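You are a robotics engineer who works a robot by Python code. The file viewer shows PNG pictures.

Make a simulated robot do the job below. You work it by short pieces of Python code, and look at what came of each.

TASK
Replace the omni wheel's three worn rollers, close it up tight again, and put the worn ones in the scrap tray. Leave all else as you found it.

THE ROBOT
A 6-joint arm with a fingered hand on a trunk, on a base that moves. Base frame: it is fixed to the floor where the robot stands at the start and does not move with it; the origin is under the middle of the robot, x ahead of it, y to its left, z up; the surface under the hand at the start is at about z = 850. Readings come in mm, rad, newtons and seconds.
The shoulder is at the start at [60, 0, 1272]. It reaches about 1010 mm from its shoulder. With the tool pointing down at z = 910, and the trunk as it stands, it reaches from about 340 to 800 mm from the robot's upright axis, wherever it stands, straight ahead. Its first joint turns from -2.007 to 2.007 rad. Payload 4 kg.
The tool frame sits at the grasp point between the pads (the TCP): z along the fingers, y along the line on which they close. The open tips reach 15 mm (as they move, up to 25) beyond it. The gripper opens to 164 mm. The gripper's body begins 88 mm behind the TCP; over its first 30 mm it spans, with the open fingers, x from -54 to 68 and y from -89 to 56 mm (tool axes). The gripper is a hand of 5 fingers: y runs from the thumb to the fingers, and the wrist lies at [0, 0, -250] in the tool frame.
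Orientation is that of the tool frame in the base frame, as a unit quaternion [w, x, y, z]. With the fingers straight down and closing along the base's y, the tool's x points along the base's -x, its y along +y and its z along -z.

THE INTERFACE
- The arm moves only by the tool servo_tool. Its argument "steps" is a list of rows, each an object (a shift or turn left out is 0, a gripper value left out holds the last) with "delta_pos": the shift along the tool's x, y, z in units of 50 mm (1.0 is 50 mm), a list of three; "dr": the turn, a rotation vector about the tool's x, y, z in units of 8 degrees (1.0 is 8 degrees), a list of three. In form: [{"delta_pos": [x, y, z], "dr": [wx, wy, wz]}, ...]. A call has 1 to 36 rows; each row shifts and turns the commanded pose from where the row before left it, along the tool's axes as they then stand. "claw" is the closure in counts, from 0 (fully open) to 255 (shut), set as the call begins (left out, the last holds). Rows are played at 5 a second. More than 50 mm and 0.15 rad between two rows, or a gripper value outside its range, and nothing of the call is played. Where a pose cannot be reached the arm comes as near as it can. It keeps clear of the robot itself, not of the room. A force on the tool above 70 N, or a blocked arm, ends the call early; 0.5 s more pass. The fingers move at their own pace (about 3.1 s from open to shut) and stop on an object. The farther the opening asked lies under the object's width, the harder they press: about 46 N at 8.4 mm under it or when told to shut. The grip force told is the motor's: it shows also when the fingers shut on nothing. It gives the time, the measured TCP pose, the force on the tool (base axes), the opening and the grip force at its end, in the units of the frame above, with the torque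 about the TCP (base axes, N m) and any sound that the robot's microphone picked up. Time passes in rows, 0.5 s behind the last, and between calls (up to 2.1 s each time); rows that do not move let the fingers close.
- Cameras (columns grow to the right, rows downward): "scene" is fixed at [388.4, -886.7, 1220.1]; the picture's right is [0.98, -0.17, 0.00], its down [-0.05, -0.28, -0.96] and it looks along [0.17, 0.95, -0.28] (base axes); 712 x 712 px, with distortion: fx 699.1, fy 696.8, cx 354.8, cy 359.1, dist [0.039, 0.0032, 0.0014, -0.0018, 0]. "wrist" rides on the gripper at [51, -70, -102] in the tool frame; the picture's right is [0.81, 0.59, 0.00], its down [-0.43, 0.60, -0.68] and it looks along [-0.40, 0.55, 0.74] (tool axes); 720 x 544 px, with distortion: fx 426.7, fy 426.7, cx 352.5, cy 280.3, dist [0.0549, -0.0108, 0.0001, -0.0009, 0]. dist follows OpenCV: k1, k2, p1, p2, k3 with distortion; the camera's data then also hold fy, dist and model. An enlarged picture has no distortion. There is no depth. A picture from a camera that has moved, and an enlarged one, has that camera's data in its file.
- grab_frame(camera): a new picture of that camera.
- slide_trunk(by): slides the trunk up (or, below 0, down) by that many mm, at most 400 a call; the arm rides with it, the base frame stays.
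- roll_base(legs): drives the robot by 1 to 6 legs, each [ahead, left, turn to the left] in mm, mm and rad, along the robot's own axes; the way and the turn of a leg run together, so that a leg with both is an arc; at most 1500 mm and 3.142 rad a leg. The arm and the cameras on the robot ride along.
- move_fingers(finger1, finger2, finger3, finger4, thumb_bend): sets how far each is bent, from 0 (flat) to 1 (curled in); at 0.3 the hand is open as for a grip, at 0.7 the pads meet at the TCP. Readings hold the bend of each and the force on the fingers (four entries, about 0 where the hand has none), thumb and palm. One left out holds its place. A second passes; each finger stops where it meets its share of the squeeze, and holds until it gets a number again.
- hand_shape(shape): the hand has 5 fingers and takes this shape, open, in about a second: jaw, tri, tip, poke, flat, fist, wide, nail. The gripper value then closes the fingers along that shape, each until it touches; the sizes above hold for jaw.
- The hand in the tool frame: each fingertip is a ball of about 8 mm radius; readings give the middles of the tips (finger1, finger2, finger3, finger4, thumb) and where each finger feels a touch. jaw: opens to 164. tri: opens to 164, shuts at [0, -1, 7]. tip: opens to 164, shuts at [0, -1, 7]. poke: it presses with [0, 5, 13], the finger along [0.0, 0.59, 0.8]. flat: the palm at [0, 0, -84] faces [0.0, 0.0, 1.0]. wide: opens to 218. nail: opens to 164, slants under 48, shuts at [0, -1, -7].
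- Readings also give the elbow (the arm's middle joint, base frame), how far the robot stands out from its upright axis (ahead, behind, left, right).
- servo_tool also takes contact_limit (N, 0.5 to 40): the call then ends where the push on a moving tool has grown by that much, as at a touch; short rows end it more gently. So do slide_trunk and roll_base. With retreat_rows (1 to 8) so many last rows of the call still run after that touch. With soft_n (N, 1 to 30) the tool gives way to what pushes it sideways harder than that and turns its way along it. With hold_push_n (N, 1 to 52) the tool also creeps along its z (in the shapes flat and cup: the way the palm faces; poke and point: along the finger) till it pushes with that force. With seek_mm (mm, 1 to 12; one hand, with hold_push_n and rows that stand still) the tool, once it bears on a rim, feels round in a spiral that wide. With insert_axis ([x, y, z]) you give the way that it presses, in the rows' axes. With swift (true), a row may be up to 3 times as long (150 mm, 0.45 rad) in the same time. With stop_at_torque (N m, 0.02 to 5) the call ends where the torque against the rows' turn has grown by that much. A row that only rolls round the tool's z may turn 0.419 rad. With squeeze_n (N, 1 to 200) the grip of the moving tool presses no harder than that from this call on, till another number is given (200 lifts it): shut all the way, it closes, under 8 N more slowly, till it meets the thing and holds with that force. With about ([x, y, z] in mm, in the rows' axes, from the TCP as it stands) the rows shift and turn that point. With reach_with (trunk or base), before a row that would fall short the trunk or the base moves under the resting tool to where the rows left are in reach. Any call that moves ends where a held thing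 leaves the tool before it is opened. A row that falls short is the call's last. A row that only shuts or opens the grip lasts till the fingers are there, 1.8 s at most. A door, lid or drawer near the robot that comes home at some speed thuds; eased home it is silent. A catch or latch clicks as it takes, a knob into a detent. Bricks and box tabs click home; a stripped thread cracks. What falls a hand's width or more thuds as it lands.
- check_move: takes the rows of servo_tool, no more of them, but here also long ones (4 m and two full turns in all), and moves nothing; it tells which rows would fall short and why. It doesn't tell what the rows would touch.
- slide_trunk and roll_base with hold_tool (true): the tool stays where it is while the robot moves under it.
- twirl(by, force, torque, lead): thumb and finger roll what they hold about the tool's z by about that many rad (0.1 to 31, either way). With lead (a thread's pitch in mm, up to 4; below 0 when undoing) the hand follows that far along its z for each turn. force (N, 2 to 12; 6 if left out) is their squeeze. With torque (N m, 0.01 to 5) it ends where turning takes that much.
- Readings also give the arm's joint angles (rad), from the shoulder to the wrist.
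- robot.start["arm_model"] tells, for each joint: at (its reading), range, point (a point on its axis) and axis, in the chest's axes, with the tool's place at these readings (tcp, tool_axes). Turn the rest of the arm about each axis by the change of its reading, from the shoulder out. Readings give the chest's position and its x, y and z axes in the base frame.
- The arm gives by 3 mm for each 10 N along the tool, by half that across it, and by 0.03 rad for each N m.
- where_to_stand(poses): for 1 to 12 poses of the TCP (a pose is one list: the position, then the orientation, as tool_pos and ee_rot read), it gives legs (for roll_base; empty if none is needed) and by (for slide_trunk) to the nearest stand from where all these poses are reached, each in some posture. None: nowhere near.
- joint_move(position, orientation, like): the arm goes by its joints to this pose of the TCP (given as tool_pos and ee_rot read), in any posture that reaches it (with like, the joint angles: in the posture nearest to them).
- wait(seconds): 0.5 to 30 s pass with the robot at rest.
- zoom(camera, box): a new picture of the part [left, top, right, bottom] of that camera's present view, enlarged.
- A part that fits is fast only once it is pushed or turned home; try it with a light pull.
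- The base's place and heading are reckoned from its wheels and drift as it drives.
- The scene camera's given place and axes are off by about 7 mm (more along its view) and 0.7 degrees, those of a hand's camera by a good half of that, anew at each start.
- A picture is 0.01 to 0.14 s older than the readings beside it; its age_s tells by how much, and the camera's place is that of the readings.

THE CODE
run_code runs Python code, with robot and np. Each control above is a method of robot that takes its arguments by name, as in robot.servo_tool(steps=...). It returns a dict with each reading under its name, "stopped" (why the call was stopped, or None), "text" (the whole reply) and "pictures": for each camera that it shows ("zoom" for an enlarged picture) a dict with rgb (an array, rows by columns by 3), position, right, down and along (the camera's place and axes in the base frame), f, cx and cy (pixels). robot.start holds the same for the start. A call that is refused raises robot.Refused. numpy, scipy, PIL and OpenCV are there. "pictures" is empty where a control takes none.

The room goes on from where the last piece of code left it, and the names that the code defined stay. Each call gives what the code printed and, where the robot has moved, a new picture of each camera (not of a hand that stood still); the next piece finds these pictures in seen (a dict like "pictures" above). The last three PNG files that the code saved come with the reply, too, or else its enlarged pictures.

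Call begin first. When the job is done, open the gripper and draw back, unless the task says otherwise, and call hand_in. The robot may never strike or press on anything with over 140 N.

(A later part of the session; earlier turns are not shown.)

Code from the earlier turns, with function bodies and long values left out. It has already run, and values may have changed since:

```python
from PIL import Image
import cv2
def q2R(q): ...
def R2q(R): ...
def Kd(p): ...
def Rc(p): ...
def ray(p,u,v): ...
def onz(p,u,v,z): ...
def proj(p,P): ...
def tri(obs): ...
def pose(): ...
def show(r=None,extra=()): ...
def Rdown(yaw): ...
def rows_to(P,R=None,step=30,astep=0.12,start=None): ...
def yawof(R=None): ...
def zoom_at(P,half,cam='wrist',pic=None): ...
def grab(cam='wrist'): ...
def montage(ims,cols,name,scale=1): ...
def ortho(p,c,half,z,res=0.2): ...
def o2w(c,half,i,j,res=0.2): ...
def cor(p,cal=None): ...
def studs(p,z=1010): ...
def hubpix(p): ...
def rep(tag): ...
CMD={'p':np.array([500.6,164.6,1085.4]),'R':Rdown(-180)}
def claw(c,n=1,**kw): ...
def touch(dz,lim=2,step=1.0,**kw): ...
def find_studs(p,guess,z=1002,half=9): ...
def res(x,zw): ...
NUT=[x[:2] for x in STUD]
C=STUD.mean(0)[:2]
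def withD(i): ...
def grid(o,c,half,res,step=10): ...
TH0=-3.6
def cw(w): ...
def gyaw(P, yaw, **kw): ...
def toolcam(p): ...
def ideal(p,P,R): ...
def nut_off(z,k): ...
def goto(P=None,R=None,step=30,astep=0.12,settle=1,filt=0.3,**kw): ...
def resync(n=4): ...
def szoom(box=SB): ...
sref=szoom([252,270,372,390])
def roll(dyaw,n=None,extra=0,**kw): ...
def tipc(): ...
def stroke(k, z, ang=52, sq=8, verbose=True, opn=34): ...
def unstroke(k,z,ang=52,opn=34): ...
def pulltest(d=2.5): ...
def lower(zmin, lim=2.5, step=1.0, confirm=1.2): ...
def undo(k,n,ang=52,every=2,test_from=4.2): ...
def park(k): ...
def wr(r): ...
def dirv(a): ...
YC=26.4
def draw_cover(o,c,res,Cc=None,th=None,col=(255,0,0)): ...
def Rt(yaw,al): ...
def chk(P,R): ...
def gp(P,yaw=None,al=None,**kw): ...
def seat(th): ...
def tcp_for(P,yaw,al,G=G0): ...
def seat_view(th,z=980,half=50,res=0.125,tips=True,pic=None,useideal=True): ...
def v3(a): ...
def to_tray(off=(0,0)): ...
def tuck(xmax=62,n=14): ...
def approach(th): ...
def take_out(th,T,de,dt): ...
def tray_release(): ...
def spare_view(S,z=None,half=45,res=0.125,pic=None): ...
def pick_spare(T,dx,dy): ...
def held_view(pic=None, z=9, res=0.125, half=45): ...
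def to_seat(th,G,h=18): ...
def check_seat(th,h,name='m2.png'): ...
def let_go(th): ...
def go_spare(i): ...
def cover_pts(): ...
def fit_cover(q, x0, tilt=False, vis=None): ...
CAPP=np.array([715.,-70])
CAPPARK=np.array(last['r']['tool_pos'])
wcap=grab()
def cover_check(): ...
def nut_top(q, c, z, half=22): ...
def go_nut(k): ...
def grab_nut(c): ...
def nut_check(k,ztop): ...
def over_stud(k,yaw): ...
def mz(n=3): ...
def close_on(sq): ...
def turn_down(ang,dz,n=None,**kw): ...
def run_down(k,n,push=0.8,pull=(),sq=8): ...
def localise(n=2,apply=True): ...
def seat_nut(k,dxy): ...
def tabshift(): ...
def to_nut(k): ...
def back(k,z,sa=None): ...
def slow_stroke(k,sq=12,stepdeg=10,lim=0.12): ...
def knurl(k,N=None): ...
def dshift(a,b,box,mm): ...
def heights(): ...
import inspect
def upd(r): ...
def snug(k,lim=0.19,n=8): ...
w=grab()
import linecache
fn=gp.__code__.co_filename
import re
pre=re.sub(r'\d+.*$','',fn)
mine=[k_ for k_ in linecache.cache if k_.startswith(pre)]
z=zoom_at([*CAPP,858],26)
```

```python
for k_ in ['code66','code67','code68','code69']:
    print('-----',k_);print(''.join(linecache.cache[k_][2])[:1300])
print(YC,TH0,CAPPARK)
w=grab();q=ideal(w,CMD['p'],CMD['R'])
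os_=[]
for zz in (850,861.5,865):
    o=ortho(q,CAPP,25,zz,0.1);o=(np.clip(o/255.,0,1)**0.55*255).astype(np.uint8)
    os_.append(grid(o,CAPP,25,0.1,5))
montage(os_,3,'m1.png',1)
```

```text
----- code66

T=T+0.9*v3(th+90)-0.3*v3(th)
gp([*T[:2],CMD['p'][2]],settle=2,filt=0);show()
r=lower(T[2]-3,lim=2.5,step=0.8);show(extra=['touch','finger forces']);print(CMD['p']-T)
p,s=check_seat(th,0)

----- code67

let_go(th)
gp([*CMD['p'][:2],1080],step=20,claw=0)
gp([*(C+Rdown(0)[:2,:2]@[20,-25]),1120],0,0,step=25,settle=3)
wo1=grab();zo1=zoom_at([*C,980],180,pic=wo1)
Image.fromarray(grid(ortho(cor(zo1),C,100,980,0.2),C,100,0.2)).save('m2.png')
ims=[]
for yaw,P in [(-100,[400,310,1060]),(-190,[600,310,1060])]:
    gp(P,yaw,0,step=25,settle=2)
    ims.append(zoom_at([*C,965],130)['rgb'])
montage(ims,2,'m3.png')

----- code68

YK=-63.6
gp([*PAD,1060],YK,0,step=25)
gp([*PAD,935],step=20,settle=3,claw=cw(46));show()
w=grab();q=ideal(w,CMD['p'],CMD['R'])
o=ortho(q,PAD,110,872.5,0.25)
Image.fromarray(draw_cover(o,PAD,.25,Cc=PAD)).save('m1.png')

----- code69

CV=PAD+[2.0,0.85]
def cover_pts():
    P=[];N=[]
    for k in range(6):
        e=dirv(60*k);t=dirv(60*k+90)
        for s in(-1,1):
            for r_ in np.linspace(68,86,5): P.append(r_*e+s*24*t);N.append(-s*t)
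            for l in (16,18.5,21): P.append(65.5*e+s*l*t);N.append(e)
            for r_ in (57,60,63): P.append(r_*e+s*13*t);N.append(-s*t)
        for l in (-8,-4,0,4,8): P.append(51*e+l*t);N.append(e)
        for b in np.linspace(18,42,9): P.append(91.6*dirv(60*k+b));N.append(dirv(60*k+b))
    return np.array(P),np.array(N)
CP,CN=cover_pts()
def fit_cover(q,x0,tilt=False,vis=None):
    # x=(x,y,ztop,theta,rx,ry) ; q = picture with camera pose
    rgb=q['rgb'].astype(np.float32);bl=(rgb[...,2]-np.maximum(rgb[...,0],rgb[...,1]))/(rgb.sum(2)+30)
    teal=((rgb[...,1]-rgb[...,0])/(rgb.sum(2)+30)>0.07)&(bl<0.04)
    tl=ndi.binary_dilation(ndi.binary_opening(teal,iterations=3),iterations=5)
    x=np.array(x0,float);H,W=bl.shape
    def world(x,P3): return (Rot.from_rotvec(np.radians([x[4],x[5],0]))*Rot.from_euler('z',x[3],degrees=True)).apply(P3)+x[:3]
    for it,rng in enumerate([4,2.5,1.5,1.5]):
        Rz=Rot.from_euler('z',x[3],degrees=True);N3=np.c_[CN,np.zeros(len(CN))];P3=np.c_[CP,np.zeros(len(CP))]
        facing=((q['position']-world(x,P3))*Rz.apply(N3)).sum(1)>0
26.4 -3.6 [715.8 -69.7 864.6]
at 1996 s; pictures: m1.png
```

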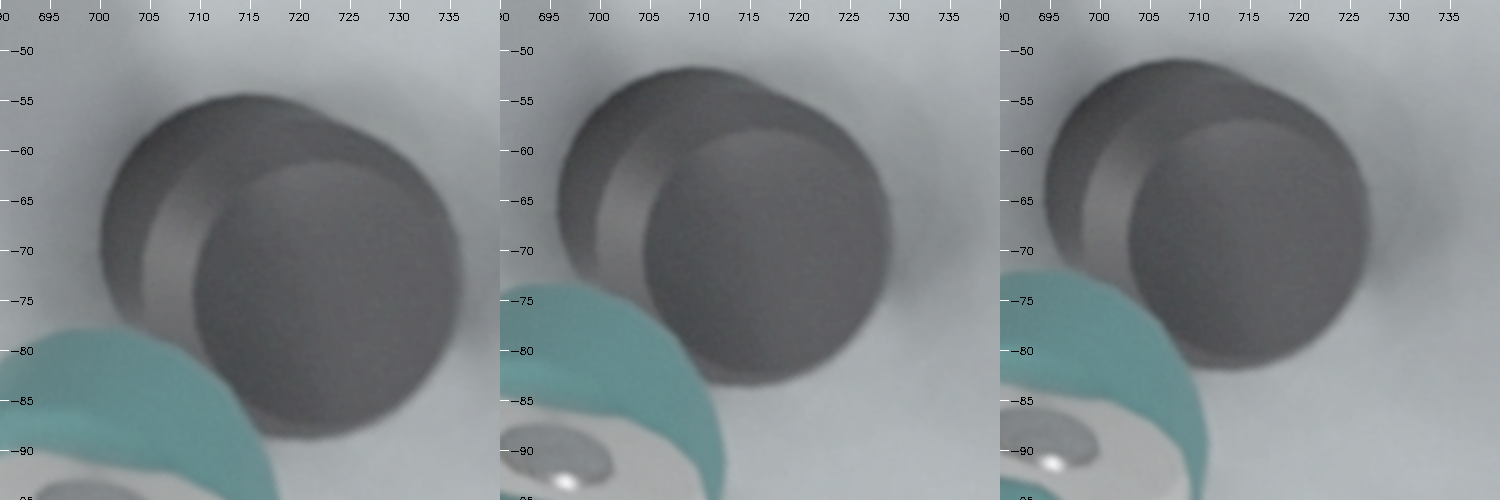

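```python
CP0=np.array([715.0,-69.3])
gp([*CP0,878],step=8,filt=0)
gp([*CP0,866.3],step=2,settle=2,filt=0,contact_limit=3);show()
r=claw(255,1,squeeze_n=12)
for i in range(4):
    r=claw(255,1)
    if r['grip_force']>9 and r['finger forces'][4]>5: break
show(extra=['fingertips','touch','finger forces'])
ZG=CMD['p'][2]
wg0=grab()
gp([*CP0,885],step=4,filt=0,settle=2);show(extra=['fingertips','touch','finger forces'])
wg1=grab()
s=zoom_at(CMD['p']-[0,0,8],30,cam='scene')
a=zoom_at(CMD['p']-[0,0,6],60)
montage([s['rgb'][80:626],a['rgb']],2,'m1.png',1)
```

```text
t 1999.0 pos [713.9, -69.0, 865.9] q [0.0, 0.705, 0.709, 0.001] F [0.0, 0.2, 0.3] M [-0.02, -0.04, 0.01] w 44.2 gf 0.0 stopped None
t 2001.0 pos [713.8, -69.0, 865.9] q [0.0, 0.705, 0.709, 0.001] F [-0.2, 0.7, 0.6] M [0.0, 0.02, 0.03] w 27.5 gf 11.5 stopped None
   fingertips [[98.5, -32.0, 0.6], [12.8, 15.6, 6.0], [-11.8, 17.3, 5.2], [-99.7, -32.8, 0.3], [0.6, -20.5, 6.5]]
   touch [None, [7.2, 11.8, 6.0], [-8.7, 11.7, 6.1], None, [-0.6, -14.9, 6.1]]
   finger forces [0.0, 6.4, 6.1, 0.0, 10.0, 0.0]
t 2002.6 pos [714.1, -68.7, 883.8] q [0.0, 0.705, 0.709, 0.001] F [-0.4, 0.0, 0.1] M [-0.01, 0.01, 0.01] w 27.5 gf 12.0 stopped None
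   fingertips [[88.8, -29.5, 5.2], [12.8, 15.6, 6.0], [-11.8, 17.3, 5.2], [-96.6, -32.1, 2.6], [0.6, -20.5, 6.5]]
   touch [None, [7.5, 12.0, 5.9], [-8.7, 12.4, 5.7], None, [0.7, -15.3, 6.2]]
   finger forces [0.0, 6.4, 6.2, 0.0, 10.1, 0.0]
at 2003 s; pictures: scene, wrist, m1.png
```

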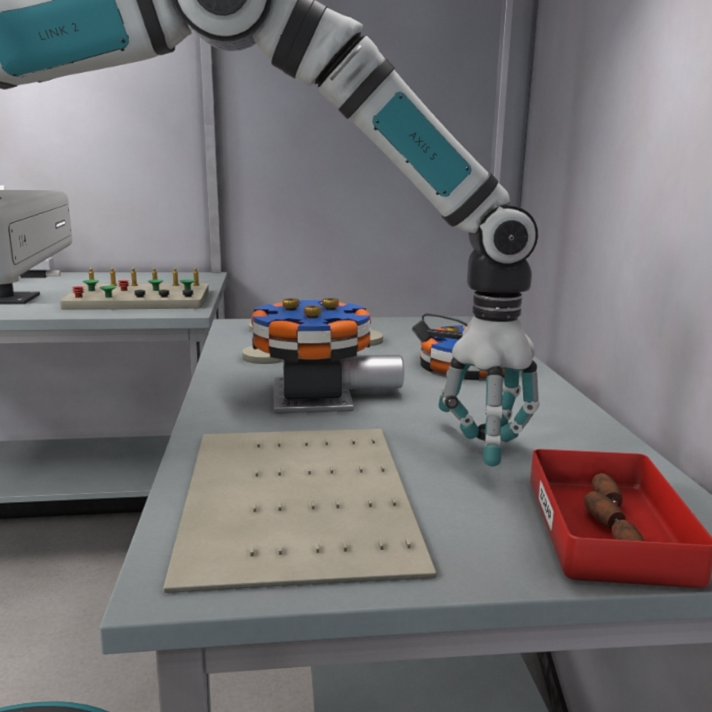

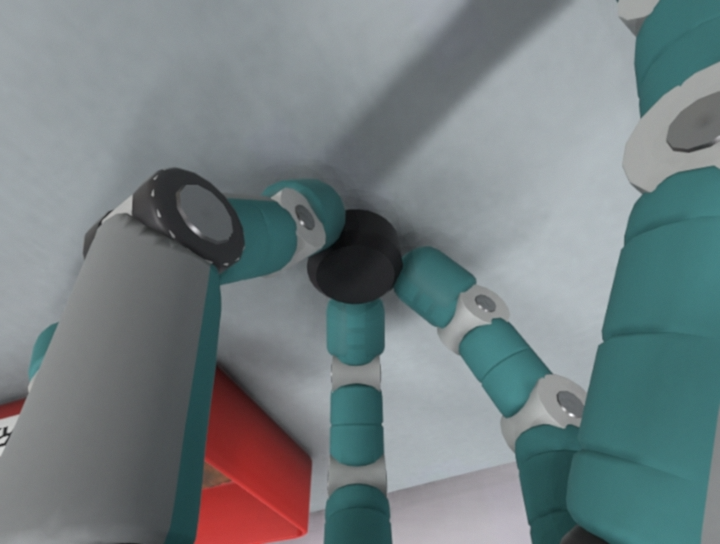

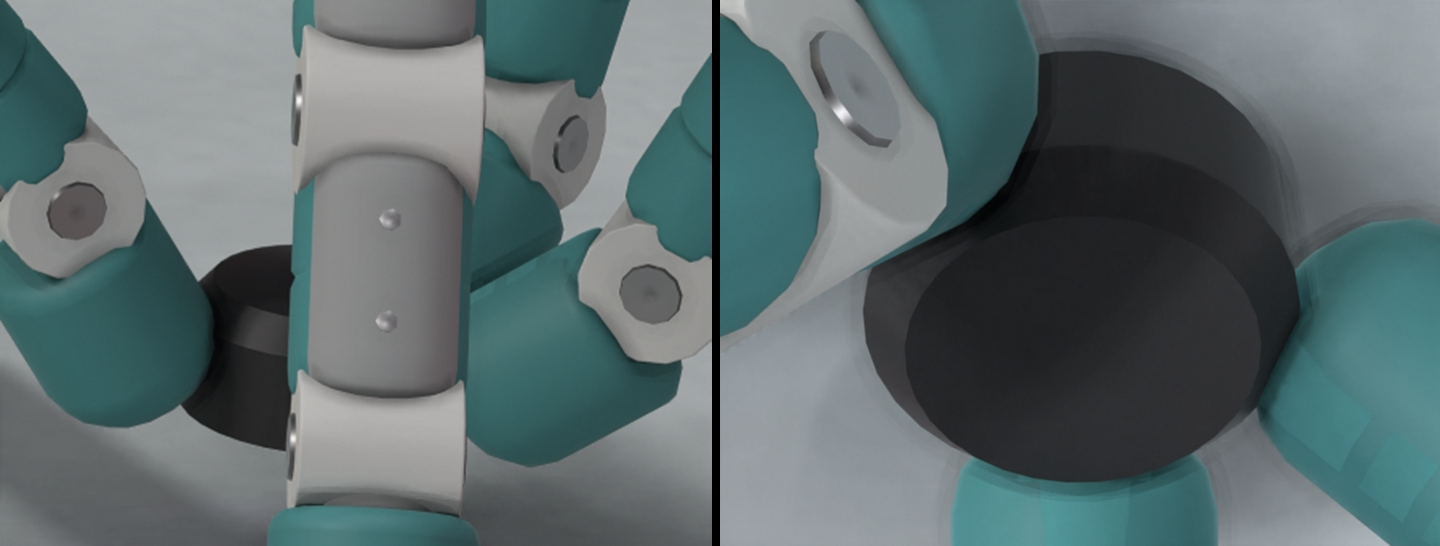

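```python
gp([*CP0,1050],step=15)
gp([*C,1050],-63.6,0,step=15,settle=3);show(extra=['touch'])
localise(2)
gp([*C,1030],step=5,settle=3,filt=0);show()
w=grab();q=ideal(w,CMD['p'],CMD['R'])
os_=[]
def circ(o,c,half,res,cen,rad,col=(255,0,0)):
    n=o.shape[0];cv2.circle(o,(int(round(((cen[0]-c[0])/res+n/2-.5)*16)),int(round(((c[1]-cen[1])/res+n/2-.5)*16))),int(rad/res*16),col,1,cv2.LINE_AA,4)
for zz,rad in ((CMD['p'][2]-16,15),(CMD['p'][2]-1.5,12),(988,12),(997,4)):
    o=ortho(q,C,25,zz,0.1);o=(np.clip(o/255.,0,1)**0.55*255).astype(np.uint8)
    circ(o,C,25,0.1,C,rad)
    os_.append(grid(o,C,25,0.1,5))
montage(os_,2,'m1.png',1.2)
```

```text
t 2010.3 pos [508.8, 172.8, 1051.1] q [-0.002, 0.525, 0.851, 0.001] F [0.8, -0.2, 0.2] M [-0.03, 0.0, -0.02] w 27.8 gf 12.1 stopped None
   touch [None, [7.9, 12.2, 6.1], [-8.3, 11.6, 5.5], None, [0.3, -14.1, 5.6]]
by cover [-0.106  0.403 -0.196] 91 0.39 by reading [-0.65  -0.243  0.77 ] [-0.99  -3.328  0.567]
by cover [-0.671  0.389 -0.779] 92 0.37 by reading [-2.25  -0.143  0.17 ] [-1.49  -3.328  0.067]
t 2013.5 pos [509.1, 174.2, 1029.8] q [-0.002, 0.525, 0.851, 0.001] F [0.2, 0.4, -0.6] M [-0.03, 0.0, 0.0] w 27.9 gf 12.0 stopped None
at 2014 s; pictures: scene, wrist, m1.png
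```

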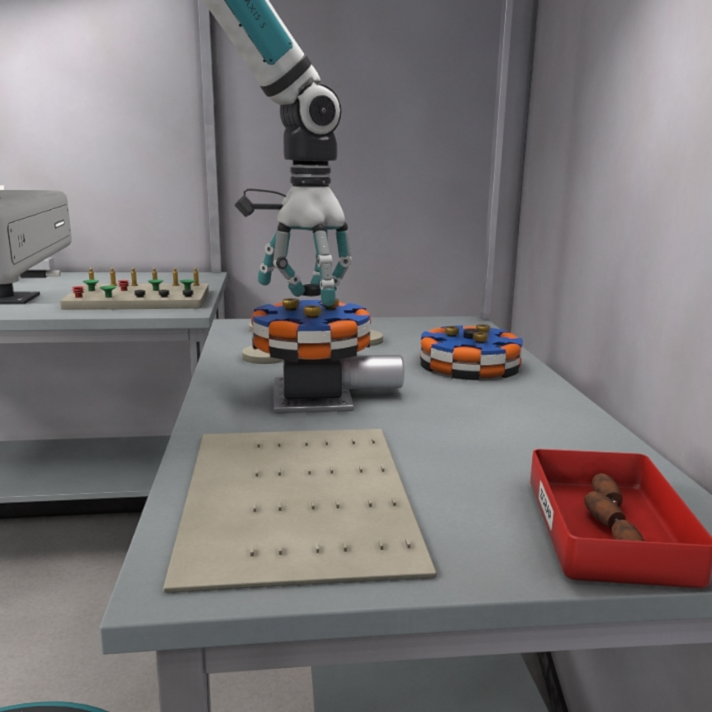

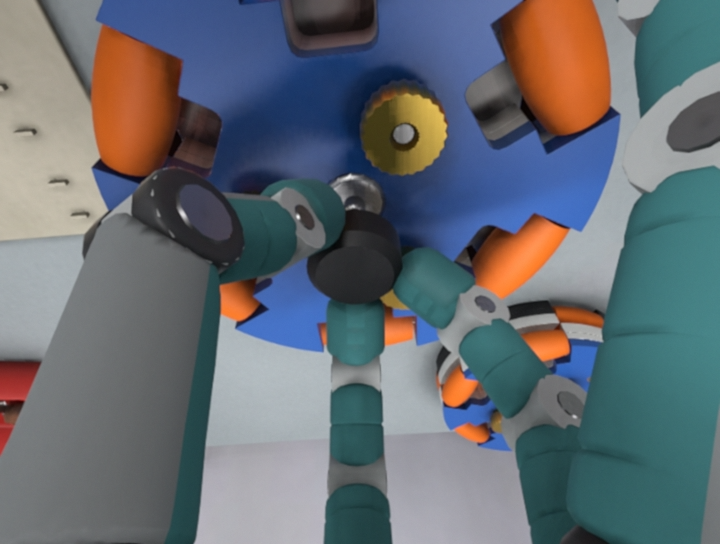

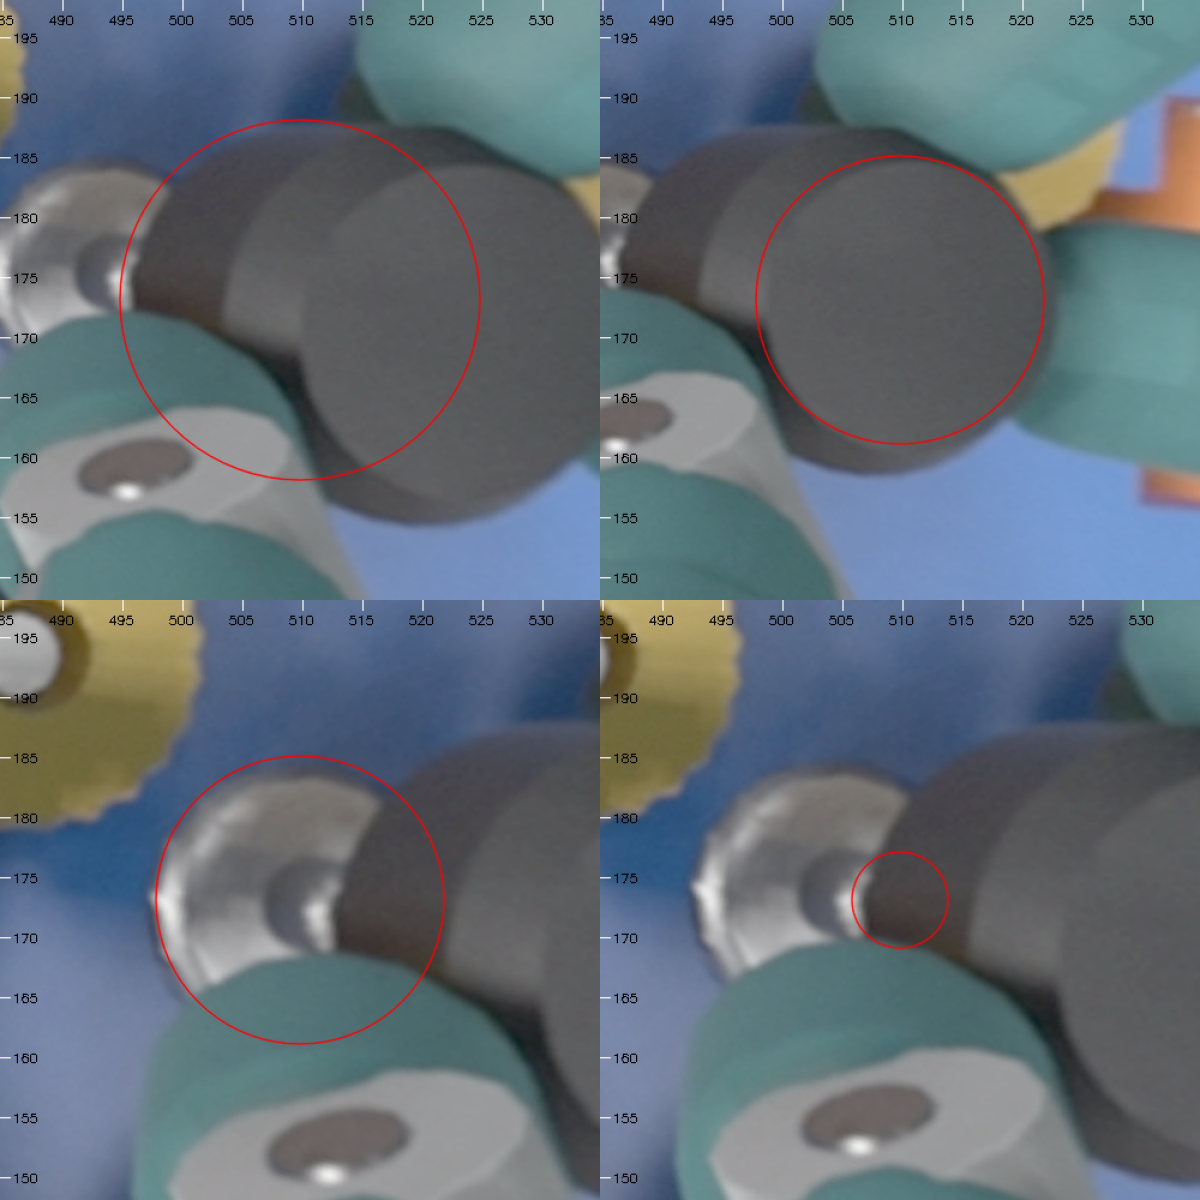

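```python
T=C+np.array([-0.4,-0.5])
gp([*T,1016],step=3,settle=3,filt=0,contact_limit=3);show(extra=['touch','finger forces'])
w=grab();q=ideal(w,CMD['p'],CMD['R'])
x,m,e=fit_cover(q,[*C,988,TH0,0,0]);x,m,e=fit_cover(q,x);print(x,m,e)
sc=szoom([252,270,372,390])['rgb']
def gam(o): return (np.clip(o/255.,0,1)**0.6*255).astype(np.uint8)
montage([gam(sref['rgb'][60:310,160:540]),gam(sc[60:310,160:540])],1,'m2.png',2.6)
```

```text
t 2015.3 pos [509.1, 173.0, 1016.5] q [-0.002, 0.525, 0.851, 0.001] F [0.2, -0.9, -1.1] M [-0.04, 0.02, 0.02] w 27.9 gf 12.4 stopped None
   touch [None, [7.6, 11.4, 6.5], [-9.4, 11.8, 6.4], None, [-0.3, -15.8, 6.5]]
   finger forces [0.0, 7.1, 6.4, 0.1, 10.4, 0.1]
[509.152 173.143 988.738  -3.964  -0.      0.001] 85 0.463185257127836
at 2015 s; pictures: scene, wrist, m2.png
```

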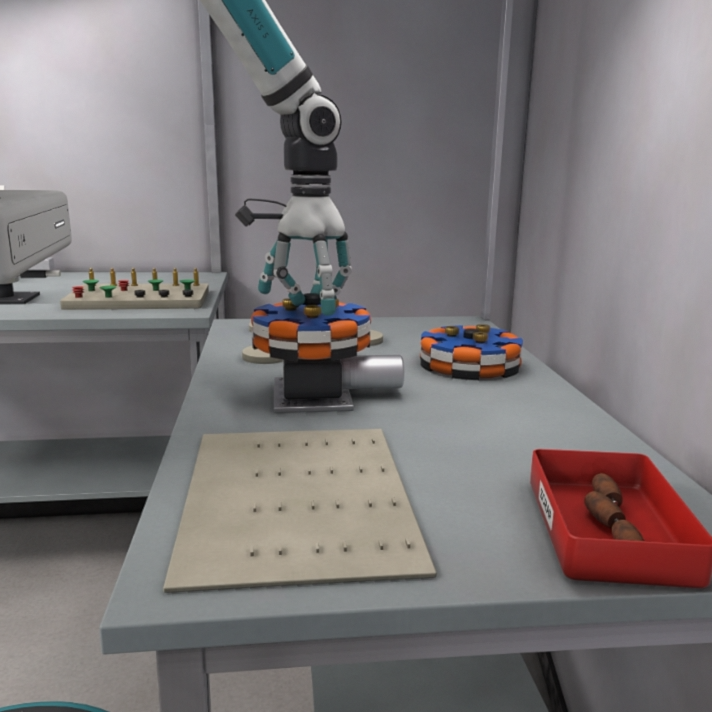

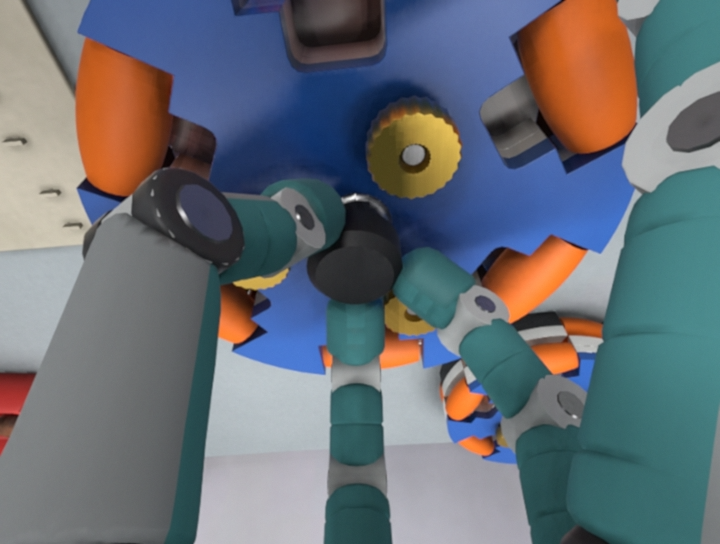

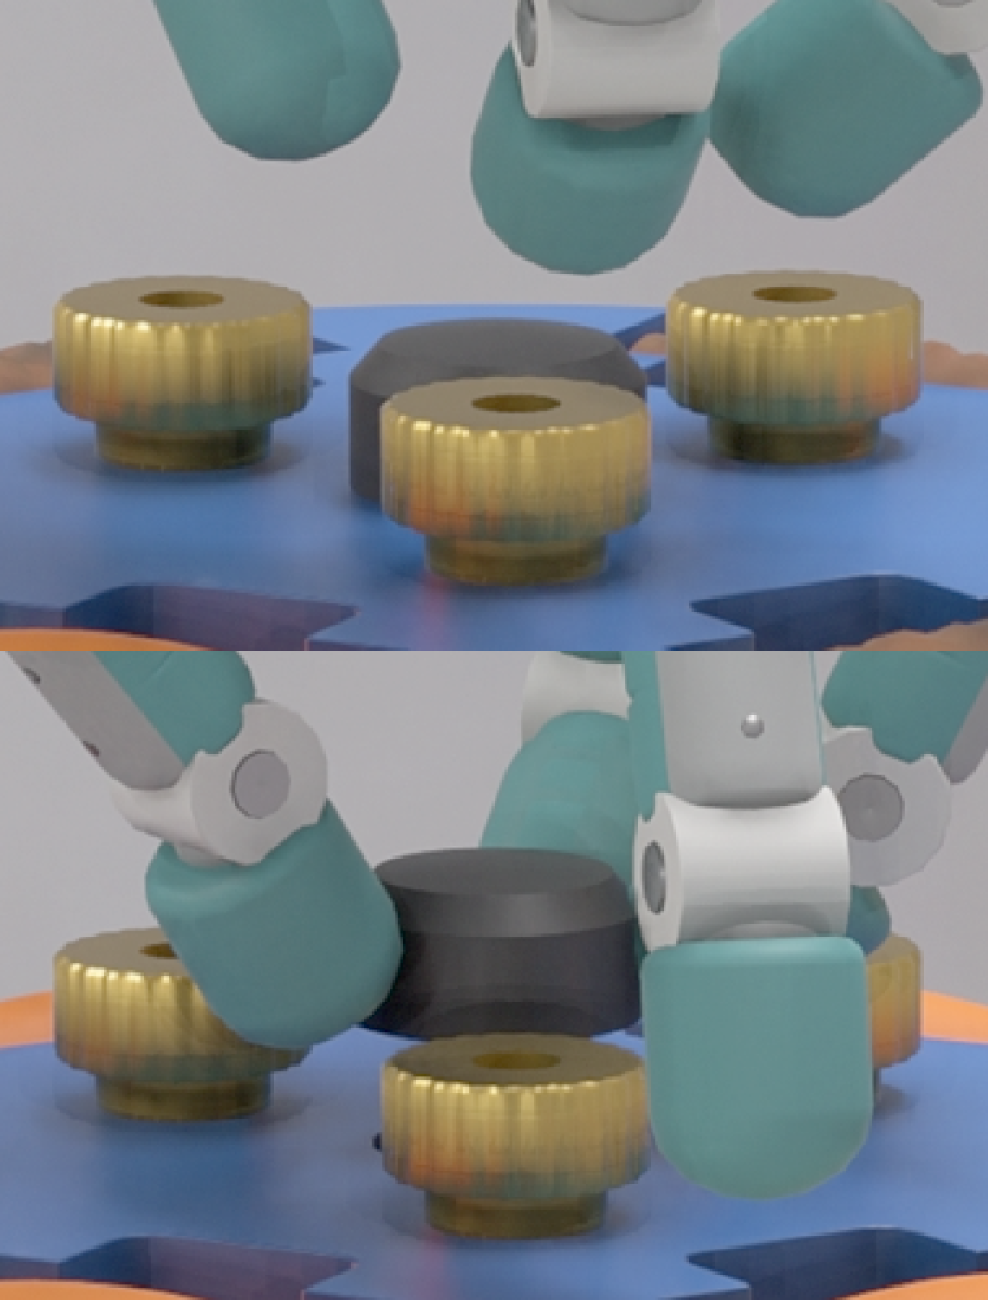

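```python
def capview(name='m2.png'):
    sc=szoom([252,270,372,390])['rgb']
    montage([gam(sref['rgb'][110:310,160:540]),gam(sc[110:310,160:540])],1,name,3)
    return sc
for zt in np.arange(1015,1002.5,-1.0):
    r=goto([*T,zt],settle=2,filt=0)
    F=r.get('mean force',r['contact_force']);print(zt,r['tool_pos'],F,r['touch'][4],r['finger forces'])
    if F[2]>3.5 or np.hypot(*F[:2])>5: break
sc=capview()
```

```text
1015.0 [509.7, 173.2, 1013.6] [-0.1, -0.1, -0.36] [0.0, -15.3, 6.3] [0.0, 7.0, 6.3, 0.0, 10.4, 0.0]
1014.0 [509.4, 172.8, 1014.4] [0.41, -0.03, -0.38] [0.1, -15.2, 6.5] [0.1, 7.1, 6.4, 0.0, 10.4, 0.0]
1013.0 [510.0, 171.5, 1011.9] [0.12, -0.09, -0.3] [0.2, -14.6, 6.0] [0.0, 7.1, 6.4, 0.0, 10.4, 0.0]
1012.0 [509.9, 172.7, 1011.5] [-0.58, -0.05, -0.19] [-0.2, -14.7, 6.1] [0.1, 7.0, 6.3, 0.0, 10.4, 0.0]
1011.0 [510.7, 173.5, 1009.5] [0.08, 0.32, -0.41] [-0.1, -14.8, 5.9] [0.0, 6.8, 6.0, 0.0, 10.2, 0.0]
1010.0 [510.0, 173.1, 1009.6] [-0.34, 0.07, 0.22] [0.3, -15.0, 6.5] [0.1, 6.9, 6.1, 0.1, 10.3, 0.0]
1009.0 [510.0, 173.4, 1009.1] [-0.04, 0.43, 1.33] [0.0, -14.9, 6.1] [0.0, 7.0, 6.6, 0.1, 10.1, 0.0]
1008.0 [510.1, 173.1, 1008.9] [-0.09, 0.12, 1.38] [0.3, -15.4, 5.5] [0.1, 7.0, 7.2, 0.0, 10.2, 0.0]
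1007.0 [510.3, 173.6, 1008.0] [-0.17, 0.8, 3.54] [-0.1, -15.4, 5.9] [0.1, 7.2, 6.9, 0.0, 10.4, 0.0]
at 2022 s; pictures: scene, wrist, m2.png
```

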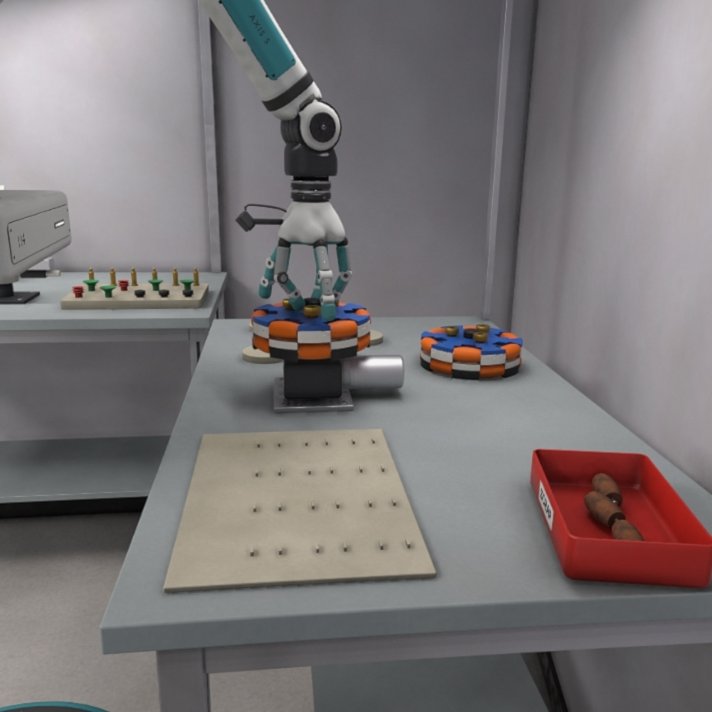

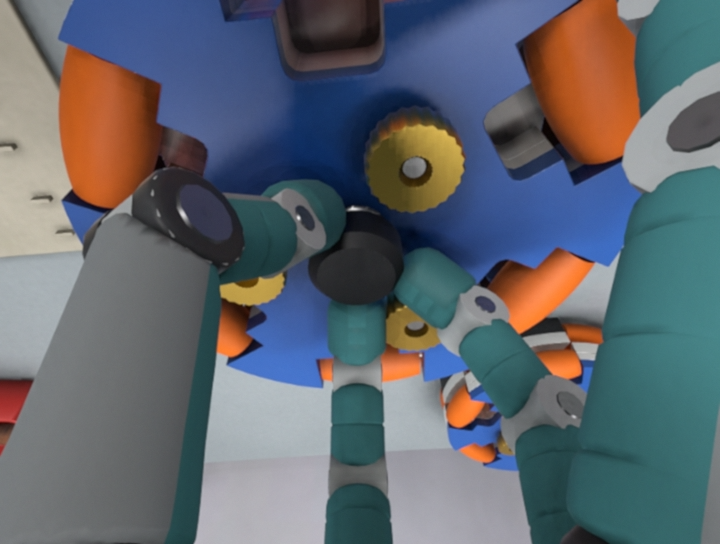

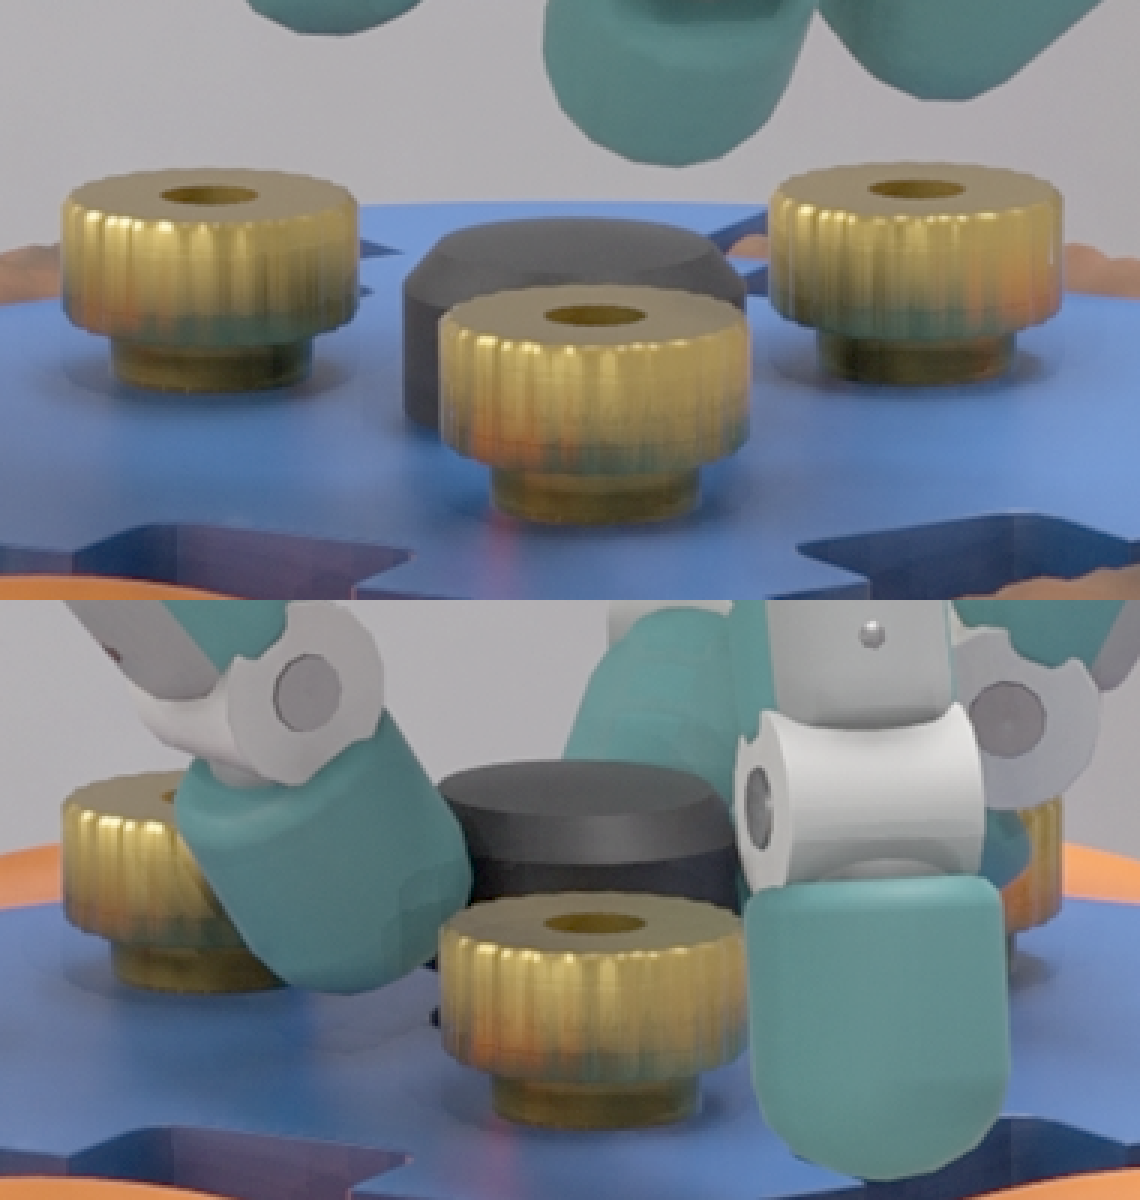

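```python
for d in [(0,0),(1.5,0),(0,0),(-1.5,0),(0,0),(0,1.5),(0,0),(0,-1.5),(0,0)]:
    r=goto([*(T+d),1008],step=0.8,settle=3,filt=0)
    F=r.get('mean force',r['contact_force']);print(d,r['tool_pos'],F,r['moment'],r['touch'],r['finger forces'])
sc=capview()
```

```text
(0, 0) [510.4, 173.7, 1008.2] [-0.01, 1.2, 3.24] [0.02, -0.01, -0.01] [None, [9.0, 12.0, 7.1], [-8.2, 12.8, 5.9], None, [-0.6, -14.9, 6.2]] [0.1, 7.6, 6.2, 0.0, 10.1, 0.0]
(1.5, 0) [509.3, 173.2, 1007.8] [-1.22, 1.2, 0.57] [0.0, -0.02, -0.01] [None, [8.9, 12.3, 7.7], [-7.8, 12.2, 5.6], None, [-0.2, -14.9, 5.9]] [0.0, 6.9, 5.2, 0.0, 10.3, 0.0]
(0, 0) [509.0, 173.0, 1007.8] [-1.17, 1.8, -0.19] [0.01, 0.03, -0.01] [None, [9.4, 12.2, 7.1], [-9.4, 11.6, 6.1], None, [0.3, -14.6, 6.7]] [0.0, 7.6, 5.3, 0.0, 9.8, 0.0]
(-1.5, 0) [510.3, 173.8, 1007.9] [2.6, 2.52, -0.21] [0.05, -0.06, -0.01] [None, [8.2, 11.9, 7.6], [-8.8, 13.2, 6.4], None, [0.1, -13.6, 6.7]] [0.0, 8.1, 6.6, 0.0, 8.3, 0.0]
(0, 0) [510.6, 173.7, 1008.0] [1.72, 3.02, -0.36] [0.05, -0.02, 0.04] [None, [9.1, 12.2, 7.6], [-8.9, 13.3, 5.7], None, [0.1, -14.9, 5.8]] [0.1, 8.0, 6.2, 0.0, 8.8, 0.0]
(0, 1.5) [510.0, 175.3, 1008.0] [0.21, -0.39, -0.19] [0.0, -0.05, 0.01] [None, [8.5, 12.1, 5.7], [-8.6, 11.9, 5.7], None, [-0.1, -15.5, 6.4]] [0.0, 6.8, 6.4, 0.0, 10.5, 0.0]
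(0, 0) [510.9, 173.8, 1006.9] [-0.58, 1.0, 0.08] [0.03, 0.04, 0.02] [None, [9.2, 10.8, 6.3], [-7.8, 12.4, 6.1], None, [0.2, -14.9, 5.8]] [0.1, 7.3, 5.9, 0.0, 10.3, 0.0]
(0, -1.5) [511.0, 173.4, 1006.8] [0.6, 3.11, 0.2] [0.06, 0.0, 0.03] [None, [9.7, 12.1, 5.6], [-7.9, 12.2, 5.5], None, [0.3, -15.5, 6.3]] [0.0, 7.9, 5.7, 0.1, 9.1, 0.1]
(0, 0) [511.6, 173.8, 1008.0] [-0.19, 2.14, -0.79] [0.0, 0.0, 0.0] [None, [9.1, 11.9, 6.8], [-7.6, 12.2, 6.0], None, [0.5, -15.4, 5.5]] [0.0, 7.2, 6.3, 0.1, 9.9, 0.0]
at 2032 s; pictures: scene, wrist, m2.png
```

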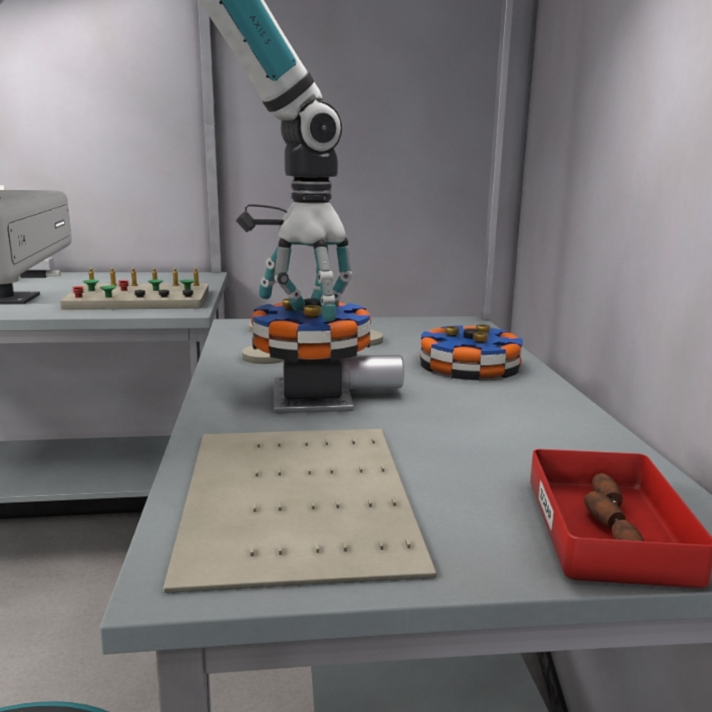

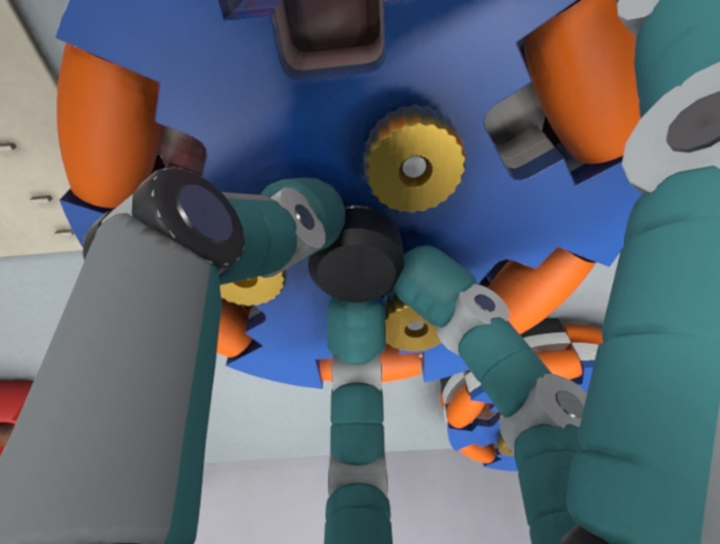

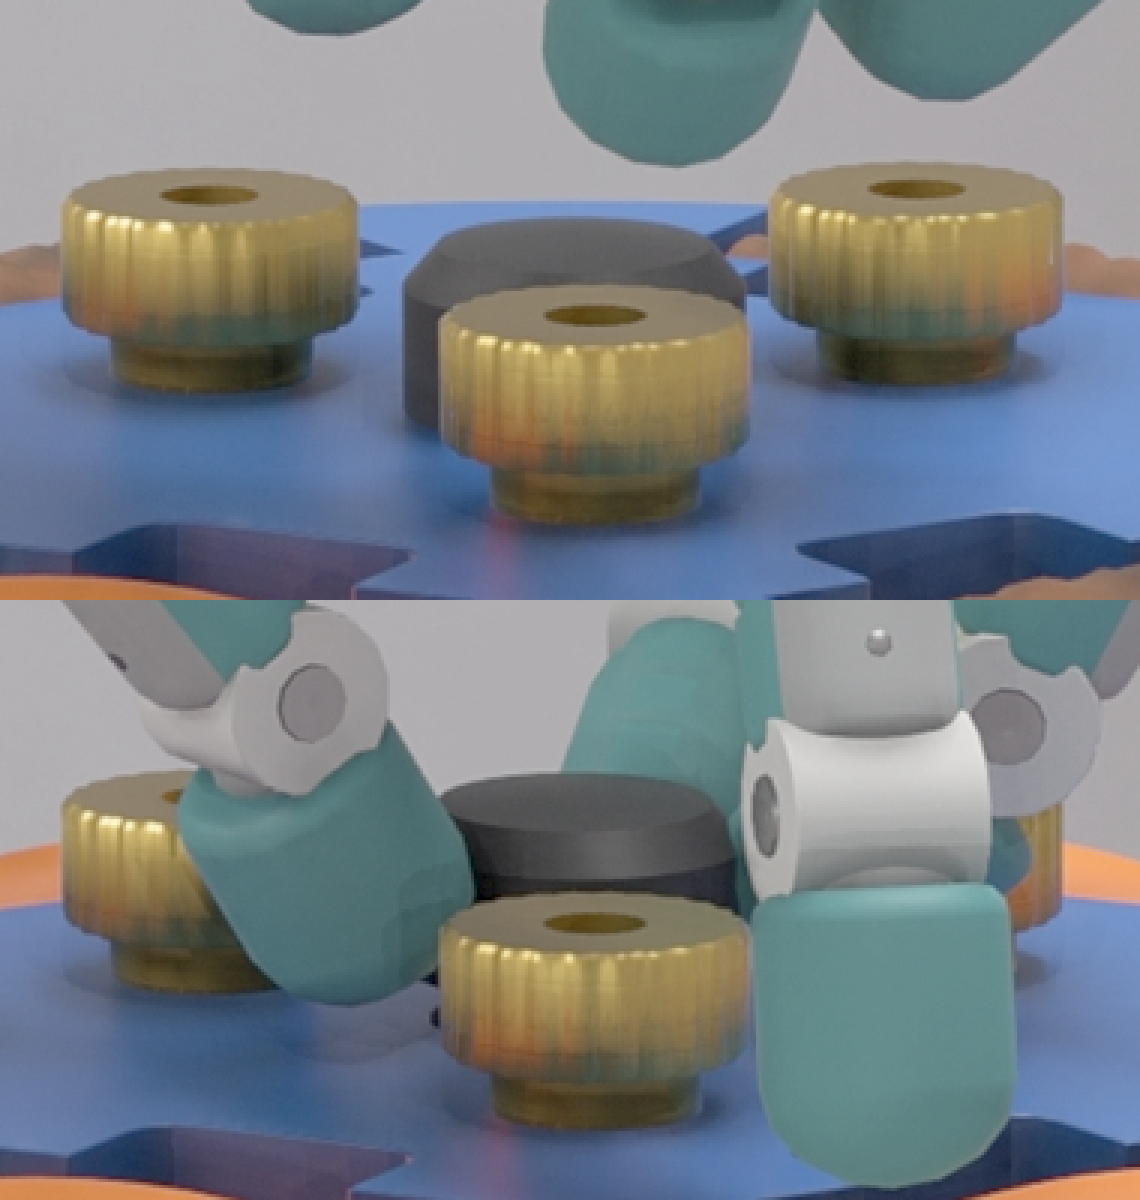

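```python
T=T+np.array([0,1.3])
for zt in np.arange(1008,1000.5,-0.8):
    r=goto([*T,zt],settle=3,filt=0)
    F=np.array(r.get('mean force',r['contact_force']));print(round(zt,1),r['tool_pos'],F,r['touch'],r['finger forces'])
    T=T+np.clip(0.2*F[:2],-0.4,0.4)
    if F[2]>7 or np.hypot(*F[:2])>6: break
sc=capview()
```

```text
1008.0 [510.8, 174.9, 1007.6] [ 0.37  0.01 -0.04] [None, [7.2, 11.4, 6.3], [-8.8, 12.1, 5.9], None, [-0.5, -15.0, 7.1]] [0.0, 6.8, 6.3, 0.1, 10.3, 0.0]
1007.2 [510.7, 175.0, 1007.5] [ 0.01 -0.35  0.  ] [None, [8.2, 10.8, 5.6], [-8.7, 11.5, 5.7], None, [0.0, -14.6, 6.4]] [0.0, 6.7, 6.4, 0.0, 10.2, 0.1]
1006.4 [510.3, 174.9, 1006.4] [ 0.07 -0.63  0.52] [None, [8.4, 10.7, 6.1], [-9.4, 11.9, 5.6], None, [0.9, -16.4, 5.3]] [0.1, 6.4, 6.5, 0.1, 9.9, 0.0]
1005.6 [509.2, 173.8, 1005.4] [0.44 0.26 0.18] [None, [7.6, 11.0, 6.0], [-9.0, 11.5, 6.2], None, [-0.2, -14.4, 5.5]] [0.0, 6.8, 6.4, 0.0, 9.9, 0.0]
1004.8 [510.4, 175.3, 1005.3] [ 0.67  0.02 -0.04] [None, [7.7, 11.8, 6.0], [-9.0, 11.7, 5.9], None, [-0.4, -13.8, 6.1]] [0.1, 6.7, 6.4, 0.1, 10.0, 0.0]
1004.0 [510.8, 174.5, 1004.2] [-0.22 -0.05  0.03] [None, [9.1, 9.9, 6.8], [-8.3, 11.5, 6.4], None, [0.3, -16.3, 6.3]] [0.0, 6.6, 5.7, 0.0, 10.4, 0.1]
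1003.2 [511.3, 176.0, 1003.5] [-1.69  0.07  0.23] [None, [8.0, 11.2, 4.7], [-9.4, 10.1, 5.5], None, [-0.1, -16.1, 4.3]] [0.0, 5.6, 4.3, 0.0, 9.0, 0.0]
EXTRA {'heard': 'snap'}
1002.4 [510.8, 175.7, 1003.5] [-1.65 -0.56  2.88] [None, [8.7, 10.2, 4.8], [-8.9, 12.3, 4.8], None, [0.6, -15.4, 4.6]] [0.1, 5.1, 4.7, 0.1, 9.8, 0.0]
1001.6 [510.2, 174.1, 1002.0] [-0.74 -0.74  4.26] [None, [8.1, 10.8, 5.1], [-8.9, 12.2, 5.1], None, [0.1, -15.3, 5.4]] [0.0, 5.2, 4.8, 0.0, 9.0, 0.1]
1000.8 [510.6, 174.3, 1002.9] [-0.75 -0.49  9.85] [None, [8.3, 11.4, 5.1], [-9.3, 11.8, 3.5], None, [0.0, -14.8, 4.6]] [0.0, 4.7, 4.0, 0.0, 8.6, 0.0]
at 2044 s; pictures: scene, wrist, m2.png
```

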